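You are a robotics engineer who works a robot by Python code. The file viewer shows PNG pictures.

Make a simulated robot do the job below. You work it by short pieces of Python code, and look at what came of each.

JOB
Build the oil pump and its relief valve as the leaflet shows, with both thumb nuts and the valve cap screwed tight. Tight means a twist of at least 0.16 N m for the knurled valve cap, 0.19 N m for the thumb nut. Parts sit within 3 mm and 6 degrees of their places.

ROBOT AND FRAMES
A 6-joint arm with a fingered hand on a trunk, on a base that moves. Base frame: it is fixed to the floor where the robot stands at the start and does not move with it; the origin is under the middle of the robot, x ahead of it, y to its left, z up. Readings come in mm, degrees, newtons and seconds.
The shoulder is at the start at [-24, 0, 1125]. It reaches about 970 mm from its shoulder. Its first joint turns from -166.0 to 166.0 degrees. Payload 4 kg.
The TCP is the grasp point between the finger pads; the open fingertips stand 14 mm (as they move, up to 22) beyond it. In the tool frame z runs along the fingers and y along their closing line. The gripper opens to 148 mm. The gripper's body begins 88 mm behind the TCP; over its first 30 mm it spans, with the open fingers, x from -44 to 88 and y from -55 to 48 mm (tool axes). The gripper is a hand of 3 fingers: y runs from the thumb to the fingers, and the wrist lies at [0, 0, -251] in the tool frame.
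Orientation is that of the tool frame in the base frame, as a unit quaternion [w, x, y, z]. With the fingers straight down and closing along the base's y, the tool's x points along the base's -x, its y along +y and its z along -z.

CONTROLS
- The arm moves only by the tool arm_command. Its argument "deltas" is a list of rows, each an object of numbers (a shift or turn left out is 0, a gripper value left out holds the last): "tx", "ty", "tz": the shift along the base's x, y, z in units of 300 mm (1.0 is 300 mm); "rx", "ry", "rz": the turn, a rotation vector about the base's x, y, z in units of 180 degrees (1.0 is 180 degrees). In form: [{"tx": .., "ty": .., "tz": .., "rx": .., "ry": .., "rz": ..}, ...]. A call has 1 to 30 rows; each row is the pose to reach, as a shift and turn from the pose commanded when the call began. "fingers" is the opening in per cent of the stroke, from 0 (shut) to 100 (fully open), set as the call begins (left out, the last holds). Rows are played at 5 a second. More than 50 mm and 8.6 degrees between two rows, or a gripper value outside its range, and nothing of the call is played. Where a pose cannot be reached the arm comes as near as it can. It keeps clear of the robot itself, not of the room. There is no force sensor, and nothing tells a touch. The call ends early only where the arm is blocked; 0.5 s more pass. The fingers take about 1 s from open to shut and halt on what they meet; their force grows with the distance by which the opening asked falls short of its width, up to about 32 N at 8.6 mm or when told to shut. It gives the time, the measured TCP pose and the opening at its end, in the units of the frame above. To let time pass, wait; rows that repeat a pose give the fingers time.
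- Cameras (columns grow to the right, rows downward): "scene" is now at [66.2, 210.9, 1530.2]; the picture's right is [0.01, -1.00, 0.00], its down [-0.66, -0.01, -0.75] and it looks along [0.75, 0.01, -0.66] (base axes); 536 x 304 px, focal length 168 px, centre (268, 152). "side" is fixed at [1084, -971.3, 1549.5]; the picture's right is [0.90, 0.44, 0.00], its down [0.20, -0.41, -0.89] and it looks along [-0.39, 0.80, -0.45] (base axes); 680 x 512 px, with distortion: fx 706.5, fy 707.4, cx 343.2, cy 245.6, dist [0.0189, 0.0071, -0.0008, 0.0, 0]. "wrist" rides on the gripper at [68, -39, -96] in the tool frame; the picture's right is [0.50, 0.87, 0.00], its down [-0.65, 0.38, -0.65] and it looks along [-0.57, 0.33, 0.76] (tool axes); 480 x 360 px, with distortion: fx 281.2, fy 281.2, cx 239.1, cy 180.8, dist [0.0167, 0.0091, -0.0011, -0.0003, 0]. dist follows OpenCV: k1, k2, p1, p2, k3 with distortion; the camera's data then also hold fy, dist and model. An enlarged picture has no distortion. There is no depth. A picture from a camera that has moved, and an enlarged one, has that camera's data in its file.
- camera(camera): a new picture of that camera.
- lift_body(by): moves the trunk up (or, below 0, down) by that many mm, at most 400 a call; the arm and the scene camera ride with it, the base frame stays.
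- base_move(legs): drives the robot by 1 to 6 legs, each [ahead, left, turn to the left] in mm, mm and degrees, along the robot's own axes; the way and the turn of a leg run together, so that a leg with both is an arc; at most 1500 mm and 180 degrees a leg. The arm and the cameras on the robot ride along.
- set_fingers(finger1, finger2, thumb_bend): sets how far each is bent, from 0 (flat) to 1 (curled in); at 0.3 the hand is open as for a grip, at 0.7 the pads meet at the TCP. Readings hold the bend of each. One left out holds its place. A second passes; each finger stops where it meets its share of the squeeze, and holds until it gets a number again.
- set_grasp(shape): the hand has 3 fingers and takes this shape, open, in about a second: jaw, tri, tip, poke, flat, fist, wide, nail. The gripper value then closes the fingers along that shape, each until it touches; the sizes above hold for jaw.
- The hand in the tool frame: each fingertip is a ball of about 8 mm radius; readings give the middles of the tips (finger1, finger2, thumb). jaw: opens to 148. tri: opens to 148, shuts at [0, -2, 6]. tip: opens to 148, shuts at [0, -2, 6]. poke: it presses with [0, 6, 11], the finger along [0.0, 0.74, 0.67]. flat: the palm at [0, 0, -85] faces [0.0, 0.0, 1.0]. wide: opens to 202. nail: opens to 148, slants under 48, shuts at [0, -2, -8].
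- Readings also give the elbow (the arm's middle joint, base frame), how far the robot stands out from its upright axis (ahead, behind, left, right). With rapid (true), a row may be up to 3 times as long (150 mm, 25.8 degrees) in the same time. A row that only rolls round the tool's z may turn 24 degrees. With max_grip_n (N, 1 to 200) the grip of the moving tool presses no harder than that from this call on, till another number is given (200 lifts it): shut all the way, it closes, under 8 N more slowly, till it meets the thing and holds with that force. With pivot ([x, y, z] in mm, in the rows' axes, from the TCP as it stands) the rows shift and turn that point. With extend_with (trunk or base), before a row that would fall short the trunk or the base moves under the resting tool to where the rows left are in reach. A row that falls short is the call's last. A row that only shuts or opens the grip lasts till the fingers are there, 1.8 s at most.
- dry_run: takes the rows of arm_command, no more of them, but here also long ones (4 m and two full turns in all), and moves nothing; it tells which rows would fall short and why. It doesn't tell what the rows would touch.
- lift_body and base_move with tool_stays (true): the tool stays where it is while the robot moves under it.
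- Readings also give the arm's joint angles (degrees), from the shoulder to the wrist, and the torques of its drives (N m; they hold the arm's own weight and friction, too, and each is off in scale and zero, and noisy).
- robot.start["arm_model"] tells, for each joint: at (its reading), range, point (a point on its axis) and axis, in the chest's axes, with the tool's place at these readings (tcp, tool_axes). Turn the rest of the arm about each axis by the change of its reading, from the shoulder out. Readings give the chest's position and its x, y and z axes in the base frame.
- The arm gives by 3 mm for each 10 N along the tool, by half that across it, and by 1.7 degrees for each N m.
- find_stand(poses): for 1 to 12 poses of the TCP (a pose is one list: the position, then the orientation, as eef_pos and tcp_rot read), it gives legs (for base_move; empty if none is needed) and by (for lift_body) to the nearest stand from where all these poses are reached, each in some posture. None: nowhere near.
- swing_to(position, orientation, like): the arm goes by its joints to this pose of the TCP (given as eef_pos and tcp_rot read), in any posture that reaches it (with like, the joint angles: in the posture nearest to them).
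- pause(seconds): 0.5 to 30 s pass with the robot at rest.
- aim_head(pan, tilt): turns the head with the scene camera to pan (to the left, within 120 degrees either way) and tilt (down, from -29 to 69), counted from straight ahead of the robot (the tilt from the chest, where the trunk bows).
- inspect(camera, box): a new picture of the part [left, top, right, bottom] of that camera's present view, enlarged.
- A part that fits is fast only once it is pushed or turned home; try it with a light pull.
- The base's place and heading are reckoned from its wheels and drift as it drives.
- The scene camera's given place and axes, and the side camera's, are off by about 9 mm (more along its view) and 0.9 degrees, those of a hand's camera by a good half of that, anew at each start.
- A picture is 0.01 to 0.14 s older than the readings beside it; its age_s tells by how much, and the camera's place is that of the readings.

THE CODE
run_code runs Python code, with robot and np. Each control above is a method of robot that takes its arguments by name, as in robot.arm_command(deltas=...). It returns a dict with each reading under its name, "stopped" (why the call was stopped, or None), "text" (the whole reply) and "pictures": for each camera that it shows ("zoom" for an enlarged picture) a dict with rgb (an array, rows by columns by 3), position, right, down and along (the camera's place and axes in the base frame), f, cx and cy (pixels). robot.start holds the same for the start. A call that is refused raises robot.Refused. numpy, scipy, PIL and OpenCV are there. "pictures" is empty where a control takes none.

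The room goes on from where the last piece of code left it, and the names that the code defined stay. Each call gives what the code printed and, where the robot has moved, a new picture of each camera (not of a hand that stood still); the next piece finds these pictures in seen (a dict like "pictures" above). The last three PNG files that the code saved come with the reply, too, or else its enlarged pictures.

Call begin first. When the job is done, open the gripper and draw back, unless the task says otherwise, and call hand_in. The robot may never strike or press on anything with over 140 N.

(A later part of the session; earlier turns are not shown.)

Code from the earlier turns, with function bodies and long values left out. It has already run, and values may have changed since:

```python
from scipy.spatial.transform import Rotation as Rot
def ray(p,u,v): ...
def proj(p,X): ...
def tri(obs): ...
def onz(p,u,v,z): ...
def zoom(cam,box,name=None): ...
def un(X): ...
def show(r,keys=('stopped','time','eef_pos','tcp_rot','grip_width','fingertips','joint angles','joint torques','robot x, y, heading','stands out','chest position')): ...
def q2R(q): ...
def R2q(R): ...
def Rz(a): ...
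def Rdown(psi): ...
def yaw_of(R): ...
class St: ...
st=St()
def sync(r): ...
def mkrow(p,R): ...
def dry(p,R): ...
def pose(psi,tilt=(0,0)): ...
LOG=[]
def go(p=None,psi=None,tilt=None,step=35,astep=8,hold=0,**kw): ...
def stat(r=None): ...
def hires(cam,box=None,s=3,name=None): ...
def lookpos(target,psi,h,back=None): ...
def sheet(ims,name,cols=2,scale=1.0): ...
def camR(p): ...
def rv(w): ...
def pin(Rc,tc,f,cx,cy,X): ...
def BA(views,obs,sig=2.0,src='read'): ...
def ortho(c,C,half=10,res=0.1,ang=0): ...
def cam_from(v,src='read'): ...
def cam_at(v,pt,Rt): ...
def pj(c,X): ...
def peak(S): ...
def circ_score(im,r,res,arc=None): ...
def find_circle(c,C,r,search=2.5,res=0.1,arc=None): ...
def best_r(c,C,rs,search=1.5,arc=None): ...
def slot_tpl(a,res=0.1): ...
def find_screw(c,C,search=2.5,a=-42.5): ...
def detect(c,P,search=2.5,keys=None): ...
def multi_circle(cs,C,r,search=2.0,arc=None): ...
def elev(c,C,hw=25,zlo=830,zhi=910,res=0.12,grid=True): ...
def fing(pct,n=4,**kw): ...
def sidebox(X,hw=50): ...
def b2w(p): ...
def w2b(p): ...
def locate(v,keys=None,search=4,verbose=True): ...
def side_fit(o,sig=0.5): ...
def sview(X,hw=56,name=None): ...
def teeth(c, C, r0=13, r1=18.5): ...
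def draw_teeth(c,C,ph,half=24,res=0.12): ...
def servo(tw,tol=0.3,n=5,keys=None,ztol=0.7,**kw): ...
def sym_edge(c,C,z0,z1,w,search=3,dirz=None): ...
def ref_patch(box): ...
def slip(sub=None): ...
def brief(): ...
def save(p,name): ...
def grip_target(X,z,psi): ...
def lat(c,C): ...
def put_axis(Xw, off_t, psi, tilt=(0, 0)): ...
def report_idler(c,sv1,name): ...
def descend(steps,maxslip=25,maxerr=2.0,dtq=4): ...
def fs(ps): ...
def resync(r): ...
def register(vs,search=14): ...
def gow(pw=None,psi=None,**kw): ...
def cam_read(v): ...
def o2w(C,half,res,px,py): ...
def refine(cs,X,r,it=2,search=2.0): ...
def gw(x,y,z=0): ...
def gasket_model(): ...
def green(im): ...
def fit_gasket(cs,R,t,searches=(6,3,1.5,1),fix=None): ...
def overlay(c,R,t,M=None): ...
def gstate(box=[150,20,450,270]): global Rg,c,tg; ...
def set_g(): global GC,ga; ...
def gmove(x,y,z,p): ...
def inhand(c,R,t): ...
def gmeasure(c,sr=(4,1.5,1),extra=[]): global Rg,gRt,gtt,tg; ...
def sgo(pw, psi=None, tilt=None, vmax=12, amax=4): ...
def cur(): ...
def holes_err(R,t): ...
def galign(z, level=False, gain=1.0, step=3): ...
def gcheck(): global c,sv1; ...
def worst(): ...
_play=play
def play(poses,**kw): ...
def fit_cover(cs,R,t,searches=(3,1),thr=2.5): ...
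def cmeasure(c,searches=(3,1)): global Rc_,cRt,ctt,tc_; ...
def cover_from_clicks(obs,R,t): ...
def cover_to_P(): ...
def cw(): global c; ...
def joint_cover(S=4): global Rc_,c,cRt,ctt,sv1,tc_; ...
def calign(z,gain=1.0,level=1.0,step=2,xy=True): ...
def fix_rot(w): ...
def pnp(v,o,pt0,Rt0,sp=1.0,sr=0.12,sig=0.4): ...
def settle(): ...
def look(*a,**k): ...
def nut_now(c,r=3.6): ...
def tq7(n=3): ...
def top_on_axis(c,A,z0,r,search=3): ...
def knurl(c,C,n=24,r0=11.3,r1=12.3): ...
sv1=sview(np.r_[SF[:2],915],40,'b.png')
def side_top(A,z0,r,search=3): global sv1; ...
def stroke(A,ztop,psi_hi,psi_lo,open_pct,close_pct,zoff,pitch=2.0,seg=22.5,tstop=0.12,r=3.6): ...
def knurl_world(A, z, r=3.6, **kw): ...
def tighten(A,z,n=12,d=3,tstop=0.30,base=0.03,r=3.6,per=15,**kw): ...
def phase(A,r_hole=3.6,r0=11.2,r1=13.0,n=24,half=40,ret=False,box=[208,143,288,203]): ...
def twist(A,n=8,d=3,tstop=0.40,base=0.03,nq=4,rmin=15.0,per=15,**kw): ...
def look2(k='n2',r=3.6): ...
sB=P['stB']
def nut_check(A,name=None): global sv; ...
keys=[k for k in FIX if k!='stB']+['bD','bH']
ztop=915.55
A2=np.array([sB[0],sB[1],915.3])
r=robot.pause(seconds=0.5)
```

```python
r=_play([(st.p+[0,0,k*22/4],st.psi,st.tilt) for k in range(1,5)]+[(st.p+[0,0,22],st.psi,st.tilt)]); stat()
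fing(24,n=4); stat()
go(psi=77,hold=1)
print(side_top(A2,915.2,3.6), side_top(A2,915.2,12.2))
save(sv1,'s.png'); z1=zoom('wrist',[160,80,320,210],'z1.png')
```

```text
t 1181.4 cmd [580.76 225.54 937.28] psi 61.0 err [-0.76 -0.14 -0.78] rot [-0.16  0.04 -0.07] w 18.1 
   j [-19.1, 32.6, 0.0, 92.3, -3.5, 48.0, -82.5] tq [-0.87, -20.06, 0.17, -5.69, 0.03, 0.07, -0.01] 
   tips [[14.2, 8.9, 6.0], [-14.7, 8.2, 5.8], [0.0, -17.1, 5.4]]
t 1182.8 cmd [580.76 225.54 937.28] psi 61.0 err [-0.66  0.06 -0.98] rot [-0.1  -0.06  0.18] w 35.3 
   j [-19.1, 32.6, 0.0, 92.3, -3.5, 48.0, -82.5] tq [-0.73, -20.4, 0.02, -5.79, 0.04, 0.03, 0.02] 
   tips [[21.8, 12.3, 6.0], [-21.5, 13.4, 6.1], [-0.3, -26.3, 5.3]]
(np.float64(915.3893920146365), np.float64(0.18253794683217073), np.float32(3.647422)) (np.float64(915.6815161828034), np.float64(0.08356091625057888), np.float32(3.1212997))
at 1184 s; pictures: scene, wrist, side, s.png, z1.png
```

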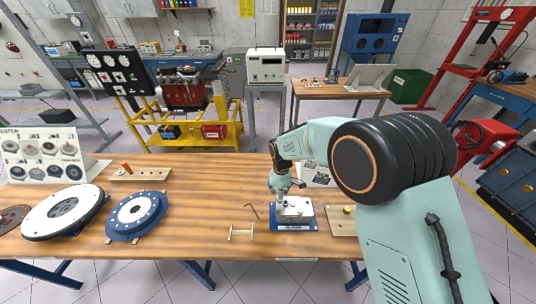

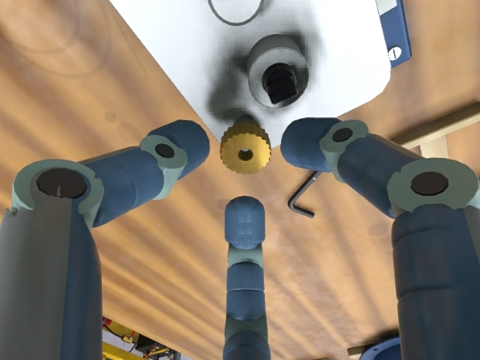

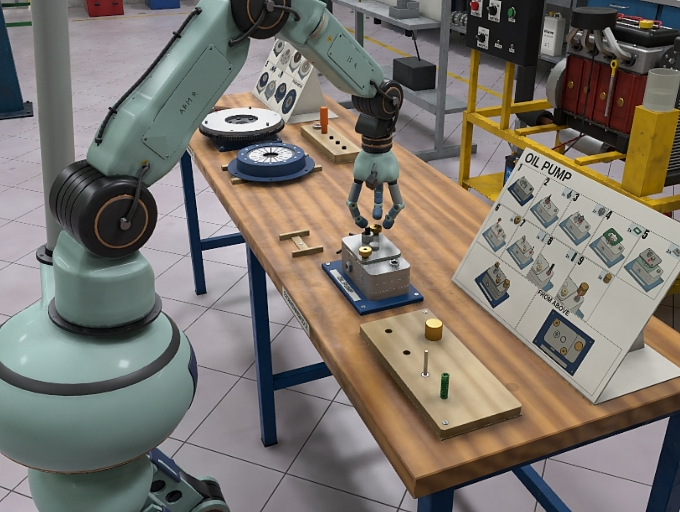

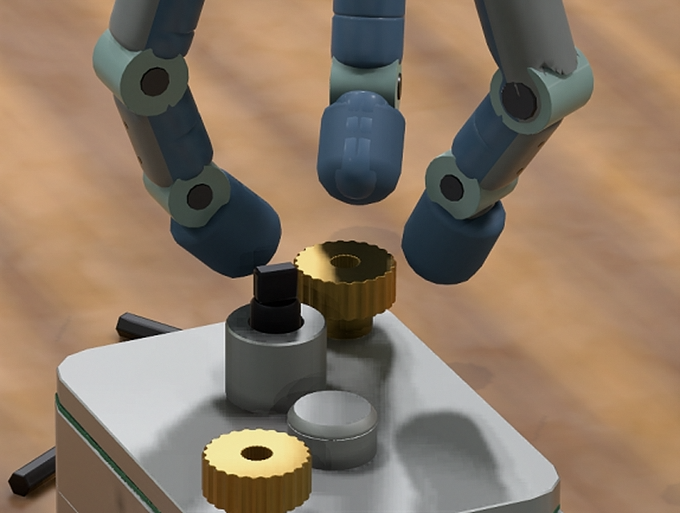

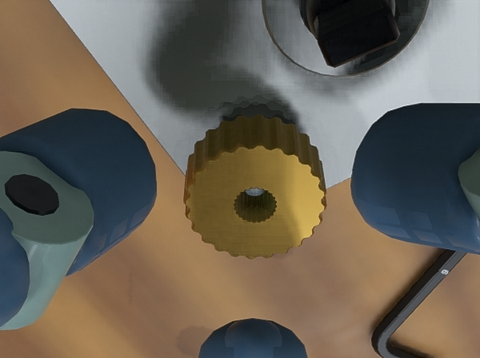

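```python
XY2=np.array([580.76,225.54]); XY1=np.array([600.59,125.77])
def regrip(XY,z,psi,pct,opn=24):
    fing(opn,n=3)
    go(np.r_[XY,z+3],psi=psi,step=6); go(np.r_[XY,z],hold=1)
    e0=np.array(st.r['eef_pos'])-st.p
    fing(pct,n=5); print('regrip err',e0,'->',np.array(st.r['eef_pos'])-st.p,'w',st.r['grip_width'],'tq',st.r['joint torques'],st.r['fingertips'])
def twist(A,n=8,d=3,tstop=0.40,base=0.035,nq=4,rmin=12.0,per=15,slipstop=None,**kw):
    k0=phase(A,**kw)[0]; tot=0
    for i in range(n):
        go(psi=st.psi-d); t=tq7(nq); k,amp,X=phase(A,**kw); dk=(k-k0+d*0.5+per/2)%per-per/2-d*0.5; k0=k; tot+=dk
        R=q2R(st.r['tcp_rot']); lag=np.degrees(Rot.from_matrix(R@st.R.T).as_rotvec())[2]
        T=np.array(st.r['fingertips']); rr=np.hypot(T[:,0],T[:,1]); an=np.degrees(np.arctan2(T[:,1],T[:,0])); ez=st.r['eef_pos'][2]-st.p[2]
        print('psi %.1f tq7 %.3f tq2 %.1f ez %.1f turned %.1f (sum %.1f, amp %.2f) lag %.2f r %s an %s z %s'%(st.psi,t[6],t[1],ez,dk,tot,amp,lag,rr.round(1),an.round(0),T[:,2]))
        if t[6]-base>tstop: return 'torque'
        if rr.min()<rmin or ez>3.5: return 'curl'
        if slipstop and -dk<slipstop*d: return 'slip'
    return None
for i in range(4):
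    regrip(XY2,913.7,77,13.5)
    res=twist(A2,n=5,d=8,tstop=0.09,nq=2,slipstop=0.4)
    if res: print(res); break
z1=zoom('wrist',[160,80,320,210],'z1.png')
```

```text
time: 1187.6
eef_pos: [577.7, 224.9, 923.8]
tcp_rot: [0.003, -0.622, 0.783, 0.001]
grip_width: 21.3
shape: tri
bend: [0.73, 0.73, 0.67]
fingertips: [[6.1, 4.4, -1.8], [-5.3, 4.9, -0.7], [0.0, -4.9, -1.6]]
joint angles: [-19.2, 33.9, 0.0, 92.5, -3.6, 46.3, -98.3]
joint torques: [3.53, -4.59, 0.03, 0.59, -1.2, -1.23, 0.01]
elbow: [476.1, -31.8, 1384.2]
joints allow a turn about the tool's z of: [270.0, -70.0]
trunk travel left (down, up): [-276.0, 41.0]
robot x, y, heading: [368.6, -257.9, 47.0]
s
Traceback (most recent call last):
  File "code104", line 19, in <module>
    regrip(XY2,913.7,77,13.5)
    ~~~~~~^^^^^^^^^^^^^^^^^^^
  File "code104", line 6, in regrip
    fing(pct,n=5); print('regrip err',e0,'->',np.array(st.r['eef_pos'])-st.p,'w',st.r['grip_width'],'tq',st.r['joint torques'],st.r['fingertips'])
    ~~~~^^^^^^^^^
  File "code21", line 4, in fing
    return play([(st.p,st.psi,st.tilt)]*n,fingers=float(pct),**kw)
  File "code56", line 8, in play
    if e>9 or a>4: print(r['text'][:500]); raise RuntimeError('short by %.1f mm %.1f deg'%(e,a))
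                                           ^^^^^^^^^^^^^^^^^^^^^^^^^^^^^^^^^^^^^^^^^^^^^^^^^^^^^
RuntimeError: short by 10.6 mm 0.4 deg
at 1188 s; pictures: scene, wrist, side
```

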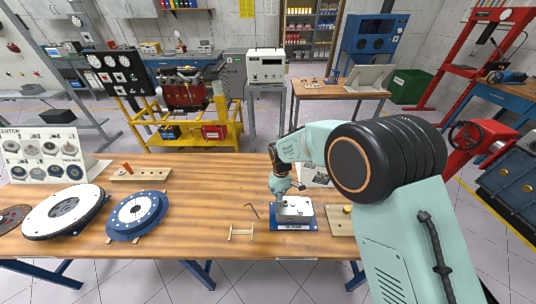

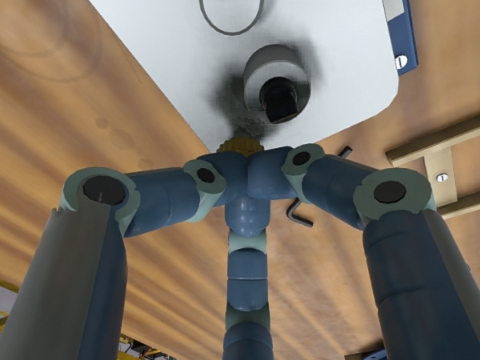

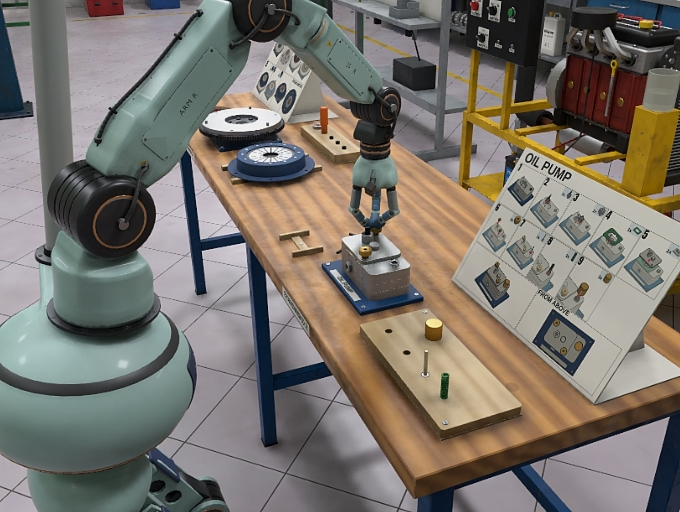

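```python
r=_play([(st.p+[0,0,k*24/4],st.psi,st.tilt) for k in range(1,5)]+[(st.p+[0,0,24],st.psi,st.tilt)]); stat()
fing(30,n=4); stat()
for l in LOG[-32:]: print(l[0],l[1],round(l[2],1),(l[3]-l[1]).round(1),l[5],l[6])
```

```text
t 1188.9 cmd [580.76 225.54 937.7 ] psi 77.0 err [-0.76  1.06 -1.  ] rot [-0.09 -0.07  0.09] w 19.5 
   j [-19.2, 32.7, 0.0, 92.1, -3.5, 48.1, -98.4] tq [-0.61, -21.18, 0.09, -6.05, 0.05, 0.07, 0.02] 
   tips [[16.6, 8.8, 6.5], [-16.3, 8.6, 6.1], [0.1, -17.9, 6.1]]
t 1190.3 cmd [580.76 225.54 937.7 ] psi 77.0 err [-0.76  0.96 -0.9 ] rot [-0.09 -0.07  0.09] w 43.4 
   j [-19.2, 32.7, 0.0, 92.0, -3.5, 48.1, -98.4] tq [-0.9, -20.64, 0.11, -5.85, 0.0, -0.03, 0.04] 
   tips [[25.8, 14.8, 6.2], [-25.9, 14.9, 5.5], [0.2, -30.3, 5.5]]
1153.5 [580.76 225.54 914.74] 77.0 [ 0.1  1.2 -2.1] [-1.09, -21.23, 0.22, -5.33, -0.04, -0.07, 0.07] 33.7
1158.7 [580.76 225.54 917.74] 77.0 [-0.9  1.1 -0.9] [-0.79, -21.15, 0.08, -5.89, 0.0, 0.1, 0.02] 33.7
1159.2 [580.76 225.54 917.74] 77.0 [-0.9  1.2 -0.8] [-0.66, -20.86, 0.24, -5.51, 0.0, 0.01, 0.02] 33.7
1159.8 [580.76 225.54 915.55] 77.0 [-1.1  0.8 -0.9] [-0.58, -20.44, 0.16, -5.61, -0.01, -0.04, 0.04] 33.7
1161.5 [580.76 225.54 915.55] 77.0 [ 0.6  1.9 -0.4] [-0.91, -21.7, 0.22, -6.12, 0.0, 0.02, -0.03] 21.5
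1162.4 [580.76 225.54 915.53] 69.0 [ 0.7  2.2 -0.8] [-0.69, -20.91, 0.03, -5.76, 0.02, -0.02, 0.02] 21.9
1163.2 [580.76 225.54 915.51] 61.0 [ 0.6  2.  -0.8] [-0.86, -20.56, 0.33, -5.77, -0.02, 0.07, 0.01] 21.5
1164.0 [580.76 225.54 915.48] 53.0 [ 0.5  1.6 -0.8] [-0.68, -20.68, -0.07, -5.9, 0.18, 0.14, 0.08] 21.6
1164.7 [580.76 225.54 915.46] 45.0 [ 0.5  1.5 -0.8] [-0.74, -20.83, 0.28, -5.91, 0.1, 0.15, 0.07] 21.4
1165.3 [580.76 225.54 915.44] 37.0 [ 0.5  1.5 -0.7] [-0.55, -21.3, 0.11, -5.51, 0.0, 0.01, 0.09] 21.3
1166.5 [580.76 225.54 915.44] 37.0 [ 0.6  1.4 -0.7] [-0.61, -20.77, 0.23, -5.84, 0.0, 0.09, 0.03] 35.7
1167.9 [580.76 225.54 915.44] 77.0 [ 0.7  1.4 -0.7] [-0.74, -20.88, 0.19, -5.58, -0.02, 0.01, 0.01] 35.7
1169.8 [580.76 225.54 915.44] 77.0 [-0.3  0.9 -1.8] [-1.16, -21.85, 0.24, -5.59, 0.05, 0.1, 0.02] 22.0
1170.6 [580.76 225.54 915.42] 69.0 [-2.2  0.8 -1.4] [-0.79, -20.92, 0.0, -5.84, 0.12, 0.21, -0.01] 21.3
1171.4 [580.76 225.54 915.39] 61.0 [-2.2  0.6 -1.3] [-0.66, -21.28, 0.24, -5.85, -0.01, -0.18, 0.06] 21.1
1172.2 [580.76 225.54 915.37] 53.0 [-2.2  0.5 -0.2] [-0.74, -22.05, 0.27, -6.22, 0.07, 0.03, 0.0] 20.7
1173.0 [580.76 225.54 915.35] 45.0 [-2.4  0.5 -0.4] [-0.67, -21.36, 0.17, -5.78, 0.12, 0.18, 0.06] 21.2
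1173.8 [580.76 225.54 915.33] 37.0 [-0.8  0.7 -1.1] [-0.61, -20.91, 0.13, -5.25, 0.05, 0.36, -0.02] 19.8
1175.1 [580.76 225.54 915.33] 37.0 [-0.8  0.4 -1. ] [-0.62, -20.9, 0.24, -5.67, 0.02, 0.04, 0.06] 33.1
1176.5 [580.76 225.54 915.33] 77.0 [-0.7  0.3 -1.1] [-0.74, -21.02, 0.17, -5.57, -0.01, -0.01, 0.05] 34.4
1178.0 [580.76 225.54 915.33] 77.0 [-1.4  0.8 -0.3] [-0.04, -21.87, 0.22, -6.04, -0.24, 0.1, -0.02] 23.1
1178.9 [580.76 225.54 915.31] 69.0 [-1.2  1.2 -0.6] [0.79, -21.15, 0.16, -5.62, -0.35, 0.31, 0.08] 23.1
1179.8 [580.76 225.54 915.28] 61.0 [-1.4  1.1  9.6] [0.27, -8.86, 0.32, 0.75, -0.08, -0.16, 0.07] 21.1
1181.4 [580.76 225.54 937.28] 61.0 [-0.8 -0.1 -0.8] [-0.87, -20.06, 0.17, -5.69, 0.03, 0.07, -0.01] 18.1
1182.8 [580.76 225.54 937.28] 61.0 [-0.7  0.1 -1. ] [-0.73, -20.4, 0.02, -5.79, 0.04, 0.03, 0.02] 35.3
1183.6 [580.76 225.54 937.28] 77.0 [-0.2  0.4 -1. ] [-0.54, -20.61, 0.05, -5.53, -0.02, -0.08, 0.05] 35.3
1184.2 [580.76 225.54 937.28] 77.0 [-0.2  0.3 -1. ] [-0.71, -20.69, 0.05, -5.88, 0.01, 0.01, 0.03] 35.3
1185.4 [580.76 225.54 916.7 ] 77.0 [ 0.6 -0.6 -1.7] [-0.96, -20.73, 0.23, -5.76, -0.06, -0.05, 0.07] 35.3
1186.1 [580.76 225.54 913.7 ] 77.0 [-1.3 -0.4 -0.7] [-0.82, -19.63, 0.03, -5.25, -0.05, -0.12, 0.05] 35.8
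1187.6 [580.76 225.54 913.7 ] 77.0 [-3.1 -0.6 10.1] [3.53, -4.59, 0.03, 0.59, -1.2, -1.23, 0.01] 21.3
1188.9 [580.76 225.54 937.7 ] 77.0 [-0.8  1.1 -1. ] [-0.61, -21.18, 0.09, -6.05, 0.05, 0.07, 0.02] 19.5
1190.3 [580.76 225.54 937.7 ] 77.0 [-0.8  1.  -0.9] [-0.9, -20.64, 0.11, -5.85, 0.0, -0.03, 0.04] 43.4
at 1190 s; pictures: scene, wrist, side
```

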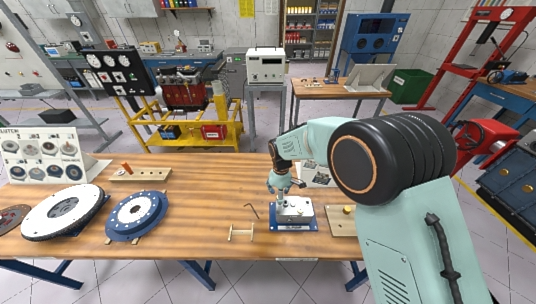

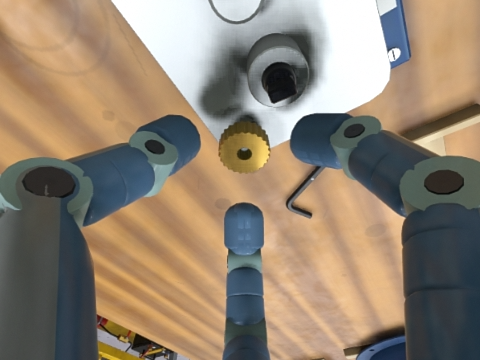

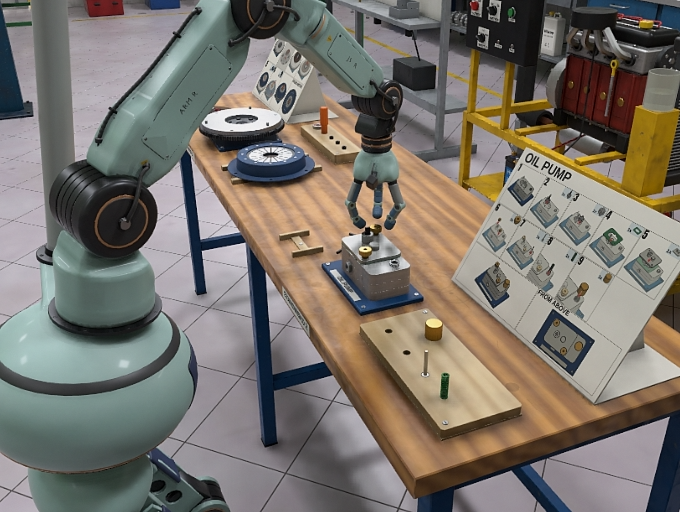

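```python
go(st.p+[0,0,8],hold=1)
def tipinfo(r=None):
    r=r or st.r; T=np.array(r['fingertips']); return 'r %s an %s z %s bend %s w %s'%(np.hypot(T[:,0],T[:,1]).round(1),np.degrees(np.arctan2(T[:,1],T[:,0])).round(0),T[:,2],r['bend'],r['grip_width'])
print(tipinfo())
for p in (24,18,13.5,10,5,0):
    fing(p,n=4); print(p,tipinfo())
fing(30,n=4)
for b in (0.55,0.6,0.63,0.65,0.67,0.69):
    st.r=robot.set_fingers(finger1=b,finger2=b,thumb_bend=b); print(b,tipinfo(),st.r['shape'])
sv=sview(A2+[0,0,25],40,'s.png')
```

```text
r [29.7 29.9 30.3] an [ 30. 150. -90.] z [6.2 5.5 5.5] bend [0.58, 0.58, 0.59] w 43.4
24 r [25.4 24.7 26.5] an [ 30. 151. -89.] z [6.5 6.2 6.3] bend [0.61, 0.61, 0.6] w 35.5
18 r [20.8 20.5 20.6] an [ 32. 151. -89.] z [4.9 6.4 5.7] bend [0.63, 0.63, 0.63] w 26.3
13.5 r [17.6 19.  17.5] an [ 31. 151. -91.] z [5.5 6.1 5.8] bend [0.65, 0.65, 0.65] w 19.8
10 r [14.5 15.2 15.2] an [ 29. 151. -88.] z [6. 6. 6.] bend [0.66, 0.66, 0.66] w 13.7
5 r [11.8 11.9 11.8] an [ 31. 151. -86.] z [6.3 5.  6.7] bend [0.68, 0.68, 0.68] w 8.3
0 r [5.9 6.  4.5] an [ 37. 145. -95.] z [5.9 4.6 5.7] bend [0.71, 0.71, 0.7] w 0.0
0.55 r [35.4 35.2 35.6] an [ 30. 150. -90.] z [6.4 5.8 5.8] bend [0.55, 0.55, 0.55] w 47.3 fingers
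0.6 r [26.7 26.3 27.5] an [ 30. 150. -91.] z [6.  5.3 5.5] bend [0.6, 0.6, 0.6] w 30.8 fingers
0.63 r [20.9 21.  19.9] an [ 28. 148. -89.] z [6.3 6.1 5.6] bend [0.63, 0.63, 0.63] w 20.9 fingers
0.65 r [17.  17.7 16.5] an [ 31. 148. -89.] z [5.7 6.3 6.7] bend [0.65, 0.65, 0.65] w 14.7 fingers
0.67 r [12.2 14.1 13.1] an [ 26. 149. -90.] z [7.2 6.2 6.3] bend [0.67, 0.67, 0.67] w 7.9 fingers
0.69 r [10.8  9.5  9.9] an [ 28. 147. -91.] z [5.4 5.5 5.6] bend [0.69, 0.69, 0.69] w 1.7 fingers
at 1206 s; pictures: scene, wrist, side, s.png
```

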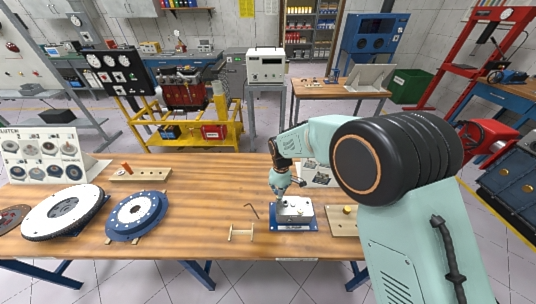

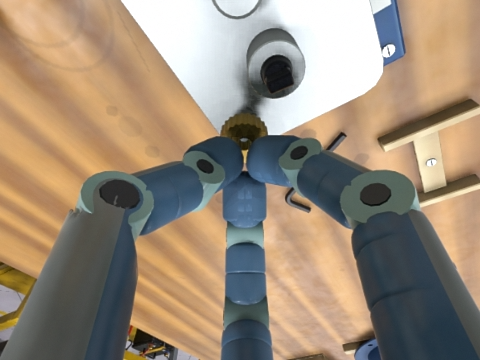

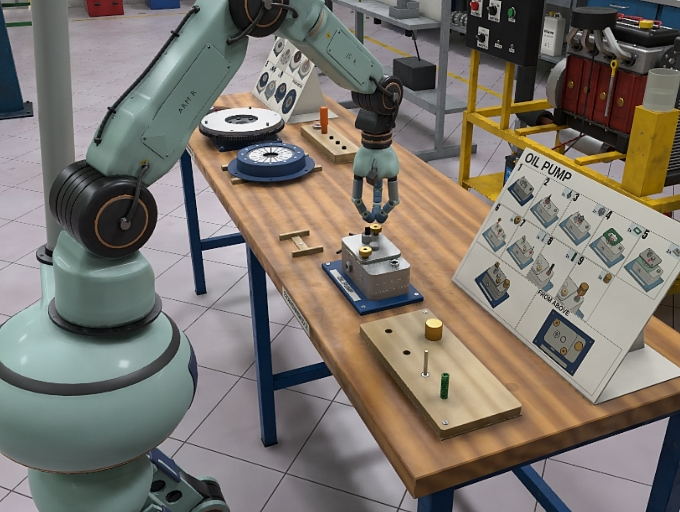

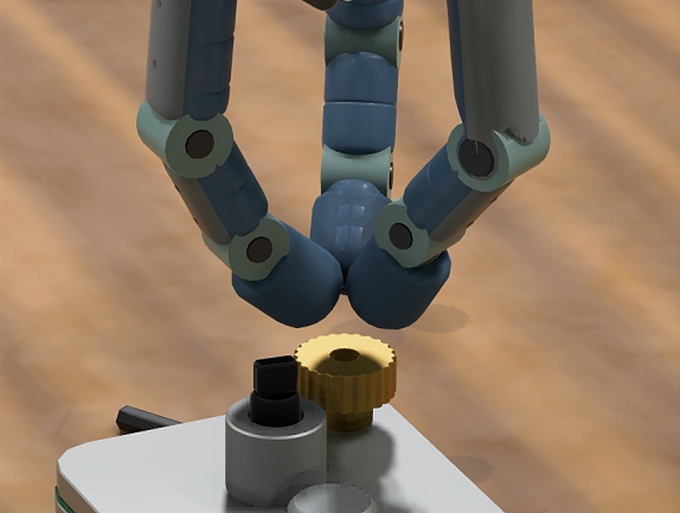

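```python
def setf(b):
    st.r=robot.set_fingers(finger1=b,finger2=b,thumb_bend=b); return st.r
def to_read(T,psi=None,tol=0.5,n=4):
    # bring the measured TCP (base frame) to T
    T=np.array(T,float)
    for i in range(n):
        e=T-np.array(st.r['eef_pos'])
        if np.abs(e).max()<tol and (psi is None or psi==st.psi): break
        go(st.p+e*(1 if i==0 else 0.8),psi=psi,step=5,hold=1)
    return np.array(st.r['eef_pos'])-T
setf(0.6)
go(np.r_[XY2,925],step=6,hold=1)
go(np.r_[XY2,919],step=3,hold=1)
k,amp,X,cc=phase(A2,ret=True); print(k,amp,X,cc['tool'][0],X-cc['tool'][0],st.r['eef_pos'])
print(side_top(A2,915.3,3.6))
c=look(keys+['bI']); X,s=find_circle(c,A2,3.6,2); print(X,s)
```

```text
8.329361100992472 0.39303418196285655 [575.82 227.31 915.3 ] [576.51 227.02 917.98] [-0.69  0.29 -2.68] [579.3, 226.1, 918.1]
(np.float64(915.3941415942518), np.float64(0.049032368547539784), np.float32(3.6783352))
tool [578.62 226.09 918.1 ] -cmd [ 0.48  0.17 -0.9 ] rot [ 0.08 -0.03 -0.94] sd [0.34 0.32 0.78] {'sFL': 0.1, 'bH': 0.1}
[577.93 226.76 915.3 ] 4.1259527
at 1209 s; pictures: scene, wrist, side, 3565_zoom.png, 3566_zoom.png, 3567_zoom.png
```

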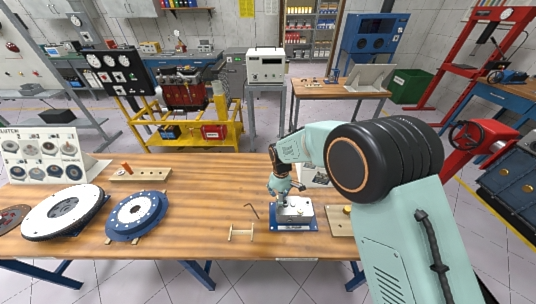

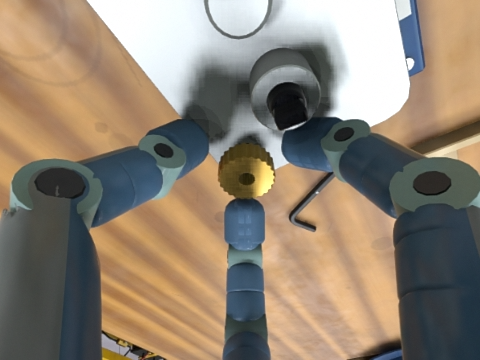

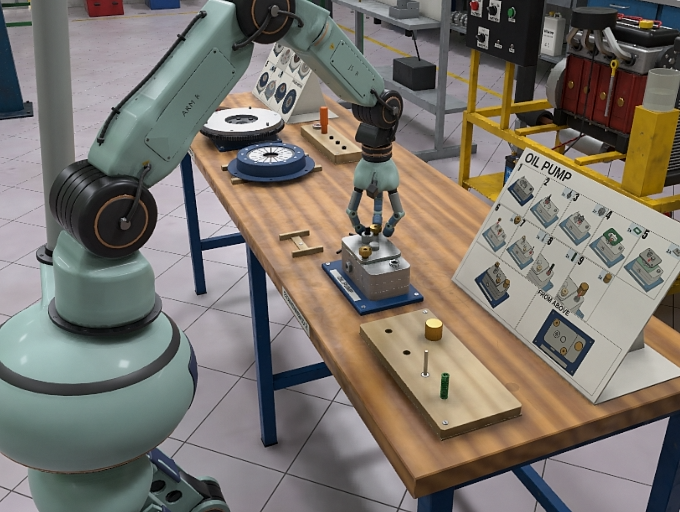

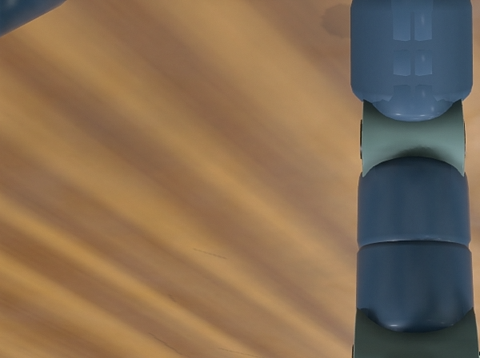

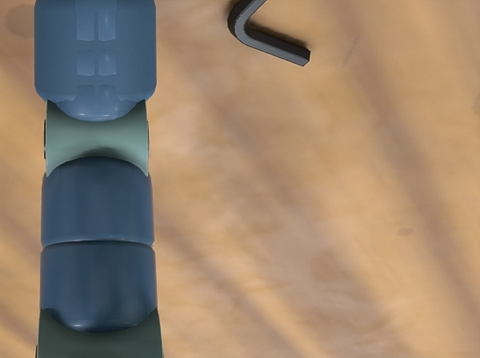

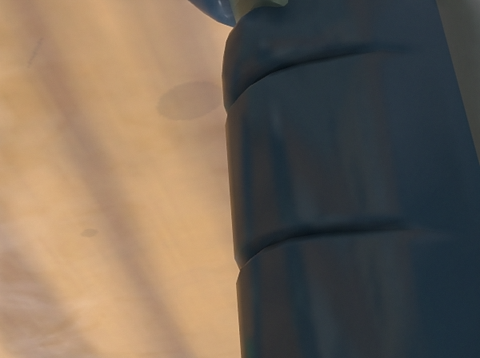

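```python
XY2=XY2+[-0.7,0.4]
go(np.r_[XY2,916.4],hold=1); brief(); print()
k,amp,X,cc=phase(A2,ret=True); print(k,amp,X-cc['tool'][0],st.r['eef_pos'])
setf(0.64); print(tipinfo(),tq7(2))
setf(0.665); print(tipinfo(),tq7(2))
res=twist(A2,n=5,d=8,tstop=0.12,nq=3,slipstop=0.4); print(res)
z1=zoom('wrist',[160,80,320,210],'z1.png'); sv=sview(A2,26,'s.png')
```

```text
z cmd 916.4 err [-1.86  1.56 -0.8 ] tq [-0.9, -20.74, 0.19, -5.97, -0.02, 0.0, 0.08] w 30.5 
7.991935399721999 0.36988504427576474 [0.82 0.33 0.13] [578.2, 227.5, 915.6]
r [19.8 20.1 19.8] an [ 30. 149. -91.] z [6.2 5.9 6.1] bend [0.64, 0.64, 0.64] w 19.4 [ -0.89 -19.73   0.22  -5.12   0.11   0.14   0.03]
r [15.7 14.6 14.9] an [ 31. 145. -90.] z [6.1 6.  6.4] bend [0.66, 0.66, 0.66] w 11.7 [ -1.4  -20.28   0.08  -4.92   0.24   0.26   0.03]
psi 69.0 tq7 0.043 tq2 -19.9 ez 0.2 turned -3.3 (sum -3.3, amp 0.35) lag -0.19 r [16.5 13.8 16.1] an [ 27. 149. -91.] z [6.7 8.6 4.9]
psi 61.0 tq7 0.003 tq2 -19.9 ez -1.7 turned -4.8 (sum -8.1, amp 0.34) lag 0.18 r [16.1 16.1 17.5] an [ 25. 137. -91.] z [6.2 6.2 7. ]
psi 53.0 tq7 0.013 tq2 -20.3 ez -1.2 turned -2.2 (sum -10.2, amp 0.37) lag -0.28 r [17.3 18.3 18.8] an [ 17. 121. -88.] z [3.8 7.4 5.5]
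slip
at 1221 s; pictures: scene, wrist, side, z1.png, s.png
```

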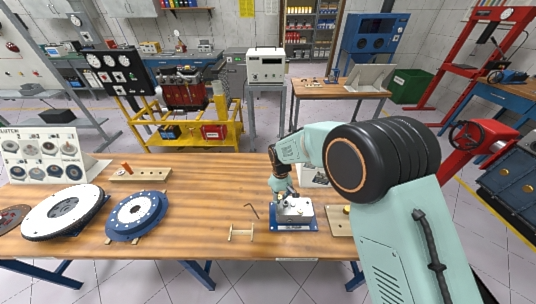

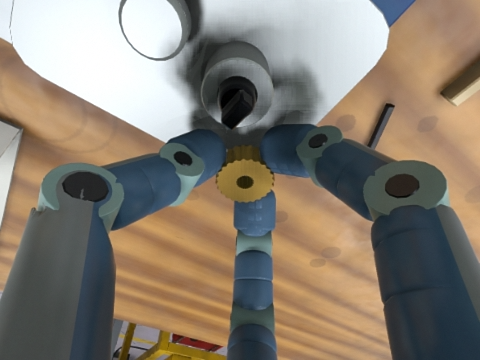

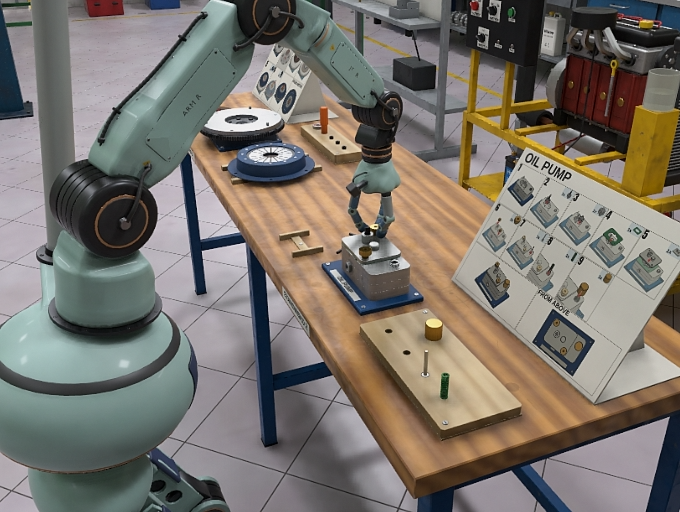

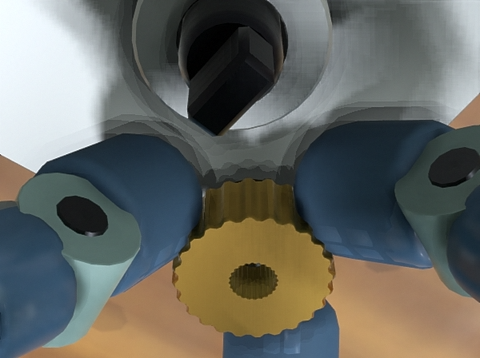

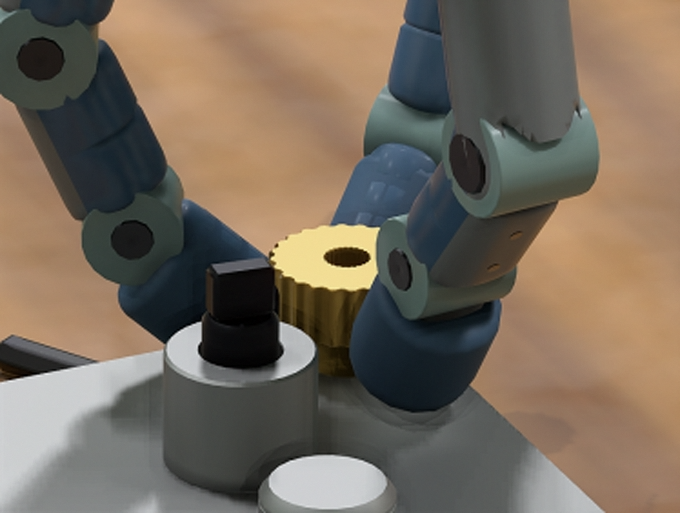

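```python
def raw(poses,**kw): return _play(poses,**kw)
def ez(): return st.r['eef_pos'][2]-st.p[2]
def escape(opn=24):
    z=st.p[2]; up=max(0,ez())+ (10 if ez()>3 else 0)
    if up>3: raw([(st.p+[0,0,up*k/3],st.psi,st.tilt) for k in (1,2,3)])
    raw([(st.p,st.psi,st.tilt)]*3,fingers=float(opn))
def regrip(XY,z,psi,pct,opn=24,n=4):
    escape(opn)
    go(np.r_[XY,max(z+3,st.p[2])],psi=psi,step=6); go(np.r_[XY,z],step=4,hold=1)
    e0=np.array(st.r['eef_pos'])-st.p; t0=st.r['joint torques'][1]
    raw([(st.p,st.psi,st.tilt)]*n,fingers=float(pct)); print('regrip err',e0.round(1),t0,'->',(np.array(st.r['eef_pos'])-st.p).round(1),st.r['joint torques'][1],tipinfo())
    return ez()<3
def twist(A,n=8,d=3,tstop=0.40,base=0.035,nq=4,rmin=12.0,per=15,slipstop=None,**kw):
    k0=phase(A,**kw)[0]; tot=0
    for i in range(n):
        m=int(np.ceil(d/6)); raw([(st.p,st.psi-d*k/m,st.tilt) for k in range(1,m+1)])
        t=[st.r['joint torques']]
        for j in range(nq-1):
            if ez()>3.5: break
            settle(); t.append(st.r['joint torques'])
        t=np.mean(t,0); k,amp,X=phase(A,**kw); dk=(k-k0+d*0.5+per/2)%per-per/2-d*0.5; k0=k; tot+=dk
        T=np.array(st.r['fingertips']); rr=np.hypot(T[:,0],T[:,1]); an=np.degrees(np.arctan2(T[:,1],T[:,0]))
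        print('psi %.1f tq7 %.3f tq2 %.1f ez %.1f turned %.1f (sum %.1f, amp %.2f) r %s an %s z %s w %s'%(st.psi,t[6],t[1],ez(),dk,tot,amp,rr.round(1),an.round(0),T[:,2],st.r['grip_width']))
        if t[6]-base>tstop: return 'torque'
        if rr.min()<rmin or ez()>3.5: return 'curl'
        if slipstop and -dk<slipstop*d: return 'slip'
    return None
raw([(st.p,st.psi,st.tilt)]*4,fingers=24.); print(st.r['shape'],tipinfo())
XY2=np.array([580.5,225.7])
for i in range(3):
    if not regrip(XY2,917.0,77,13.5): res='curl'; break
    res=twist(A2,n=5,d=8,tstop=0.09,nq=2,slipstop=0.4)
    if res: break
print(res); escape(); print(st.r['shape'],phase(A2),side_top(A2,915.2,3.6))
z1=zoom('wrist',[160,80,320,210],'z1.png')
```

```text
tri r [26.6 26.7 26.1] an [ 29. 151. -91.] z [6.4 5.9 7. ] bend [0.6, 0.6, 0.61] w 34.4
regrip err [-0.5  1.6  0.9] -20.42 -> [-0.3  1.5  0.6] -20.99 r [18.9 18.6 18.3] an [ 31. 151. -88.] z [6.  4.8 6. ] bend [0.65, 0.65, 0.64] w 21.8
psi 69.0 tq7 0.005 tq2 -20.8 ez 0.6 turned -8.7 (sum -8.7, amp 0.35) r [17.6 18.6 18.3] an [ 34. 151. -89.] z [6.3 4.8 4.9] w 21.6
psi 61.0 tq7 0.035 tq2 -20.0 ez -0.1 turned -8.0 (sum -16.7, amp 0.35) r [17.7 18.8 18.3] an [ 31. 148. -89.] z [5.4 4.7 4.9] w 22.4
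psi 53.0 tq7 0.015 tq2 -20.8 ez 0.2 turned -9.0 (sum -25.7, amp 0.36) r [16.8 19.  17.1] an [ 32. 152. -91.] z [6.1 4.3 6.1] w 21.3
psi 45.0 tq7 0.035 tq2 -20.1 ez 0.1 turned -7.8 (sum -33.5, amp 0.36) r [18.4 19.2 17.4] an [ 30. 149. -89.] z [5.  5.4 4.6] w 22.0
psi 37.0 tq7 0.010 tq2 -20.2 ez 0.2 turned -7.8 (sum -41.3, amp 0.37) r [18.3 18.5 18. ] an [ 31. 149. -90.] z [6.  5.  6.2] w 21.5
regrip err [-0.7  0.8 -0.3] -20.76 -> [-0.5  0.6 -0.8] -22.05 r [17.  18.2 16.7] an [ 31. 151. -90.] z [5.5 5.4 4.3] bend [0.65, 0.65, 0.64] w 22.6
psi 69.0 tq7 0.040 tq2 -21.5 ez -0.7 turned -4.7 (sum -4.7, amp 0.36) r [18.2 18.6 16.7] an [ 28. 148. -90.] z [5.3 5.  4.3] w 22.6
psi 61.0 tq7 0.000 tq2 -21.3 ez -1.7 turned -8.7 (sum -13.5, amp 0.34) r [15.4 16.  14.2] an [ 34. 153. -90.] z [5.1 3.7 5.2] w 20.5
psi 53.0 tq7 0.015 tq2 -20.8 ez -1.4 turned -0.3 (sum -13.7, amp 0.36) r [15.8 16.7 14.8] an [ 32. 151. -91.] z [5.6 3.2 5.4] w 20.8
slip
tri (np.float64(2.904392945573761), np.float64(0.37298292754107476), array([576.47, 228.17, 915.3 ])) (np.float64(915.4462114078555), np.float64(0.0734439956352922), np.float32(8.033101))
at 1244 s; pictures: scene, wrist, side, z1.png
```

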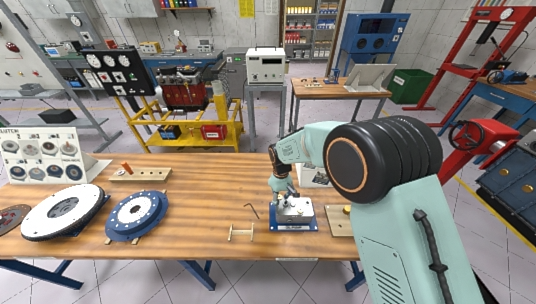

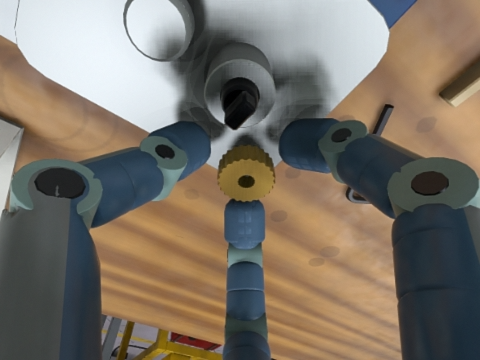

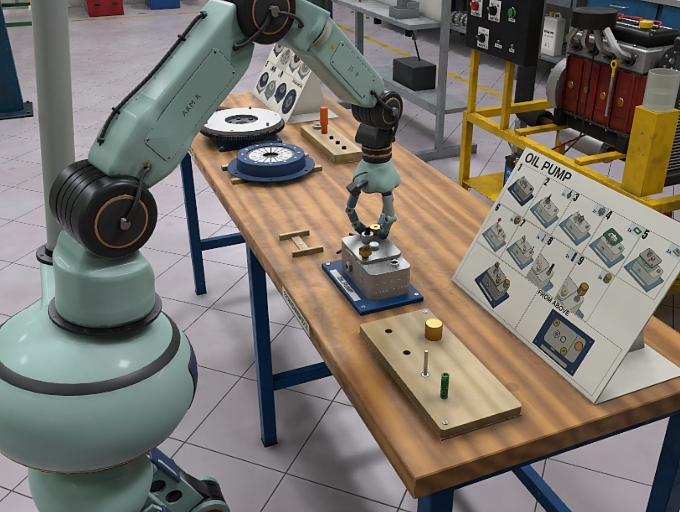

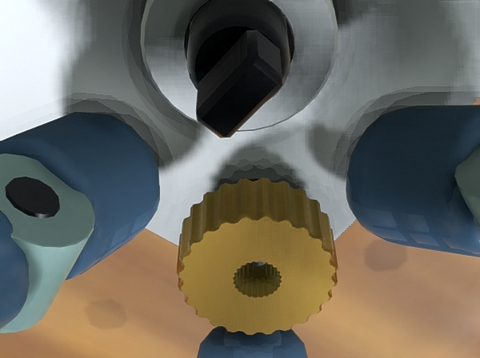

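```python
for i in range(3):
    if not regrip(XY2,917.0,77,12): res='curl'; print(res); continue
    res=twist(A2,n=7,d=5,tstop=0.25,nq=2,slipstop=None,rmin=14.5); print(res)
    if res=='torque': break
escape(); print(st.r['shape'],phase(A2),side_top(A2,915.2,3.6))
z1=zoom('wrist',[160,80,320,210],'z1.png')
```

```text
regrip err [-2.1 -0.9 -0.9] -21.02 -> [-2.1 -0.6 -1.4] -21.74 r [16.6 16.4 17.5] an [ 30. 143. -90.] z [4.5 5.3 4.3] bend [0.66, 0.66, 0.63] w 23.7
psi 72.0 tq7 0.005 tq2 -22.3 ez -2.2 turned -0.1 (sum -0.1, amp 0.39) r [12.9 14.3 15.5] an [ 32. 143. -91.] z [2.7 4.7 4.1] w 21.9
curl
regrip err [-1.   0.5 -1.4] -20.84 -> [-0.8  0.9  0.9] -17.49 r [13.2 14.  13.4] an [ 30. 148. -90.] z [2.9 2.8 3.9] bend [0.68, 0.68, 0.65] w 20.3
psi 72.0 tq7 0.020 tq2 -17.6 ez 1.0 turned -3.3 (sum -3.3, amp 0.32) r [14.8 15.6 13.4] an [ 29. 145. -90.] z [4.7 4.1 3.9] w 20.3
curl
regrip err [-1.3 -0.7 -1.2] -20.67 -> [-1.9  0.  -1.9] -23.25 r [16.8 17.4 17. ] an [ 32. 149. -89.] z [4.4 4.5 3.7] bend [0.66, 0.65, 0.64] w 24.6
psi 72.0 tq7 0.030 tq2 -24.1 ez -1.7 turned -1.9 (sum -1.9, amp 0.40) r [16.9 17.4 17. ] an [ 27. 149. -89.] z [4.1 4.5 3.7] w 24.3
psi 67.0 tq7 0.030 tq2 -21.1 ez 1.3 turned -5.8 (sum -7.7, amp 0.34) r [13.8 13.4 14.2] an [ 28. 153. -93.] z [3.2 4.2 3.7] w 21.6
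curl
tri (np.float64(9.558398738950135), np.float64(0.3476762593993587), array([575.84, 228.4 , 915.3 ])) (np.float64(915.394334898729), np.float64(0.05133764308225794), np.float32(7.4171157))
at 1264 s; pictures: scene, wrist, side, z1.png
```

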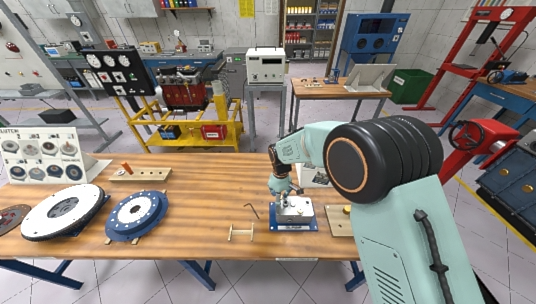

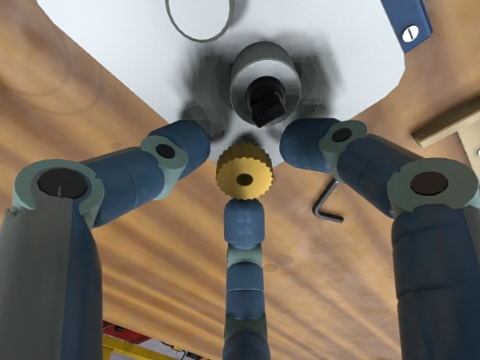

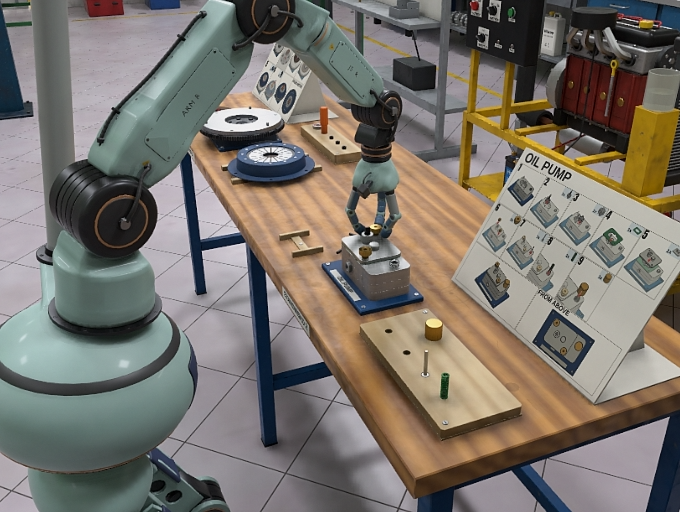

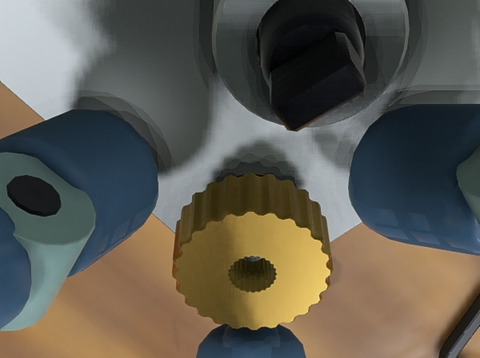

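```python
XY2=np.array([581.0,226.0])
for i in range(4):
    if not regrip(XY2,917.5,77,13.5): res='curl'; print(res); continue
    res=twist(A2,n=5,d=8,tstop=0.10,nq=2,slipstop=None,rmin=13); print(res)
    if res=='torque': break
escape(); print(st.r['shape'],phase(A2),side_top(A2,915.2,3.6))
z1=zoom('wrist',[160,80,320,210],'z1.png')
```

```text
regrip err [-1.3 -0.3  0.1] -20.37 -> [-2.6  0.8  2.2] -16.96 r [14.6 15.1 13.6] an [ 28. 148. -90.] z [4.4 4.4 4. ] bend [0.67, 0.67, 0.65] w 20.8
psi 69.0 tq7 0.065 tq2 -19.7 ez 1.4 turned -2.0 (sum -2.0, amp 0.35) r [15.6 16.  16.2] an [ 32. 148. -90.] z [5.2 5.7 4.3] w 20.4
psi 61.0 tq7 0.010 tq2 -20.8 ez 0.3 turned -0.4 (sum -2.4, amp 0.35) r [16.2 16.8 15.6] an [ 30. 152. -93.] z [4.8 5.3 5.3] w 20.1
psi 53.0 tq7 -0.010 tq2 -20.7 ez -0.3 turned -0.2 (sum -2.6, amp 0.36) r [18.1 17.3 17.2] an [ 32. 147. -90.] z [5.8 4.9 5.9] w 19.9
psi 45.0 tq7 0.040 tq2 -21.0 ez -0.7 turned -0.1 (sum -2.6, amp 0.36) r [18.1 18.1 17.2] an [ 32. 151. -90.] z [5.8 5.6 5.9] w 18.7
psi 37.0 tq7 0.020 tq2 -21.0 ez -0.7 turned 0.1 (sum -2.6, amp 0.36) r [18.1 18.1 17.2] an [ 32. 151. -90.] z [5.8 5.6 5.9] w 18.7
None
regrip err [ 0.3  0.8 -0.6] -20.75 -> [-1.5  0.  -0.6] -22.65 r [17.2 18.  17.6] an [ 30. 153. -91.] z [4.9 5.7 4.6] bend [0.65, 0.65, 0.64] w 23.5
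psi 69.0 tq7 0.045 tq2 -21.1 ez -0.5 turned -6.1 (sum -6.1, amp 0.37) r [17.7 17.7 17.6] an [ 27. 151. -91.] z [5.7 4.4 4.6] w 23.0
psi 61.0 tq7 0.060 tq2 -13.3 ez 5.1 turned -8.1 (sum -14.2, amp 0.29) r [14.2 15.4 10.5] an [ 29. 151. -90.] z [4.  3.1 2.3] w 21.2
curl
regrip err [-1.7  2.2 -0.1] -21.2 -> [-1.7  1.5  7.2] -10.06 r [13.  14.9 11.4] an [ 36. 145. -86.] z [4.2 2.8 2.9] bend [0.68, 0.68, 0.65] w 21.2
curl
regrip err [-1.2  0.   0.4] -21.39 -> [-2.2  0.5  8.8] -10.24 r [12.  12.5 11.7] an [ 29. 139. -85.] z [3.2 3.2 2.3] bend [0.69, 0.69, 0.65] w 20.6
curl
code82:9: RuntimeWarning: invalid value encountered in divide
  g=np.abs(np.gradient(pol,axis=0))**3; re=(g*rr[:,None]).sum(0)/g.sum(0)
tri (np.float64(nan), np.float64(nan), array([576.39, 227.59, 915.3 ])) (np.float64(915.149919603846), np.float64(0.164672879834192), np.float32(2.8789828))
at 1297 s; pictures: scene, wrist, side, z1.png
```

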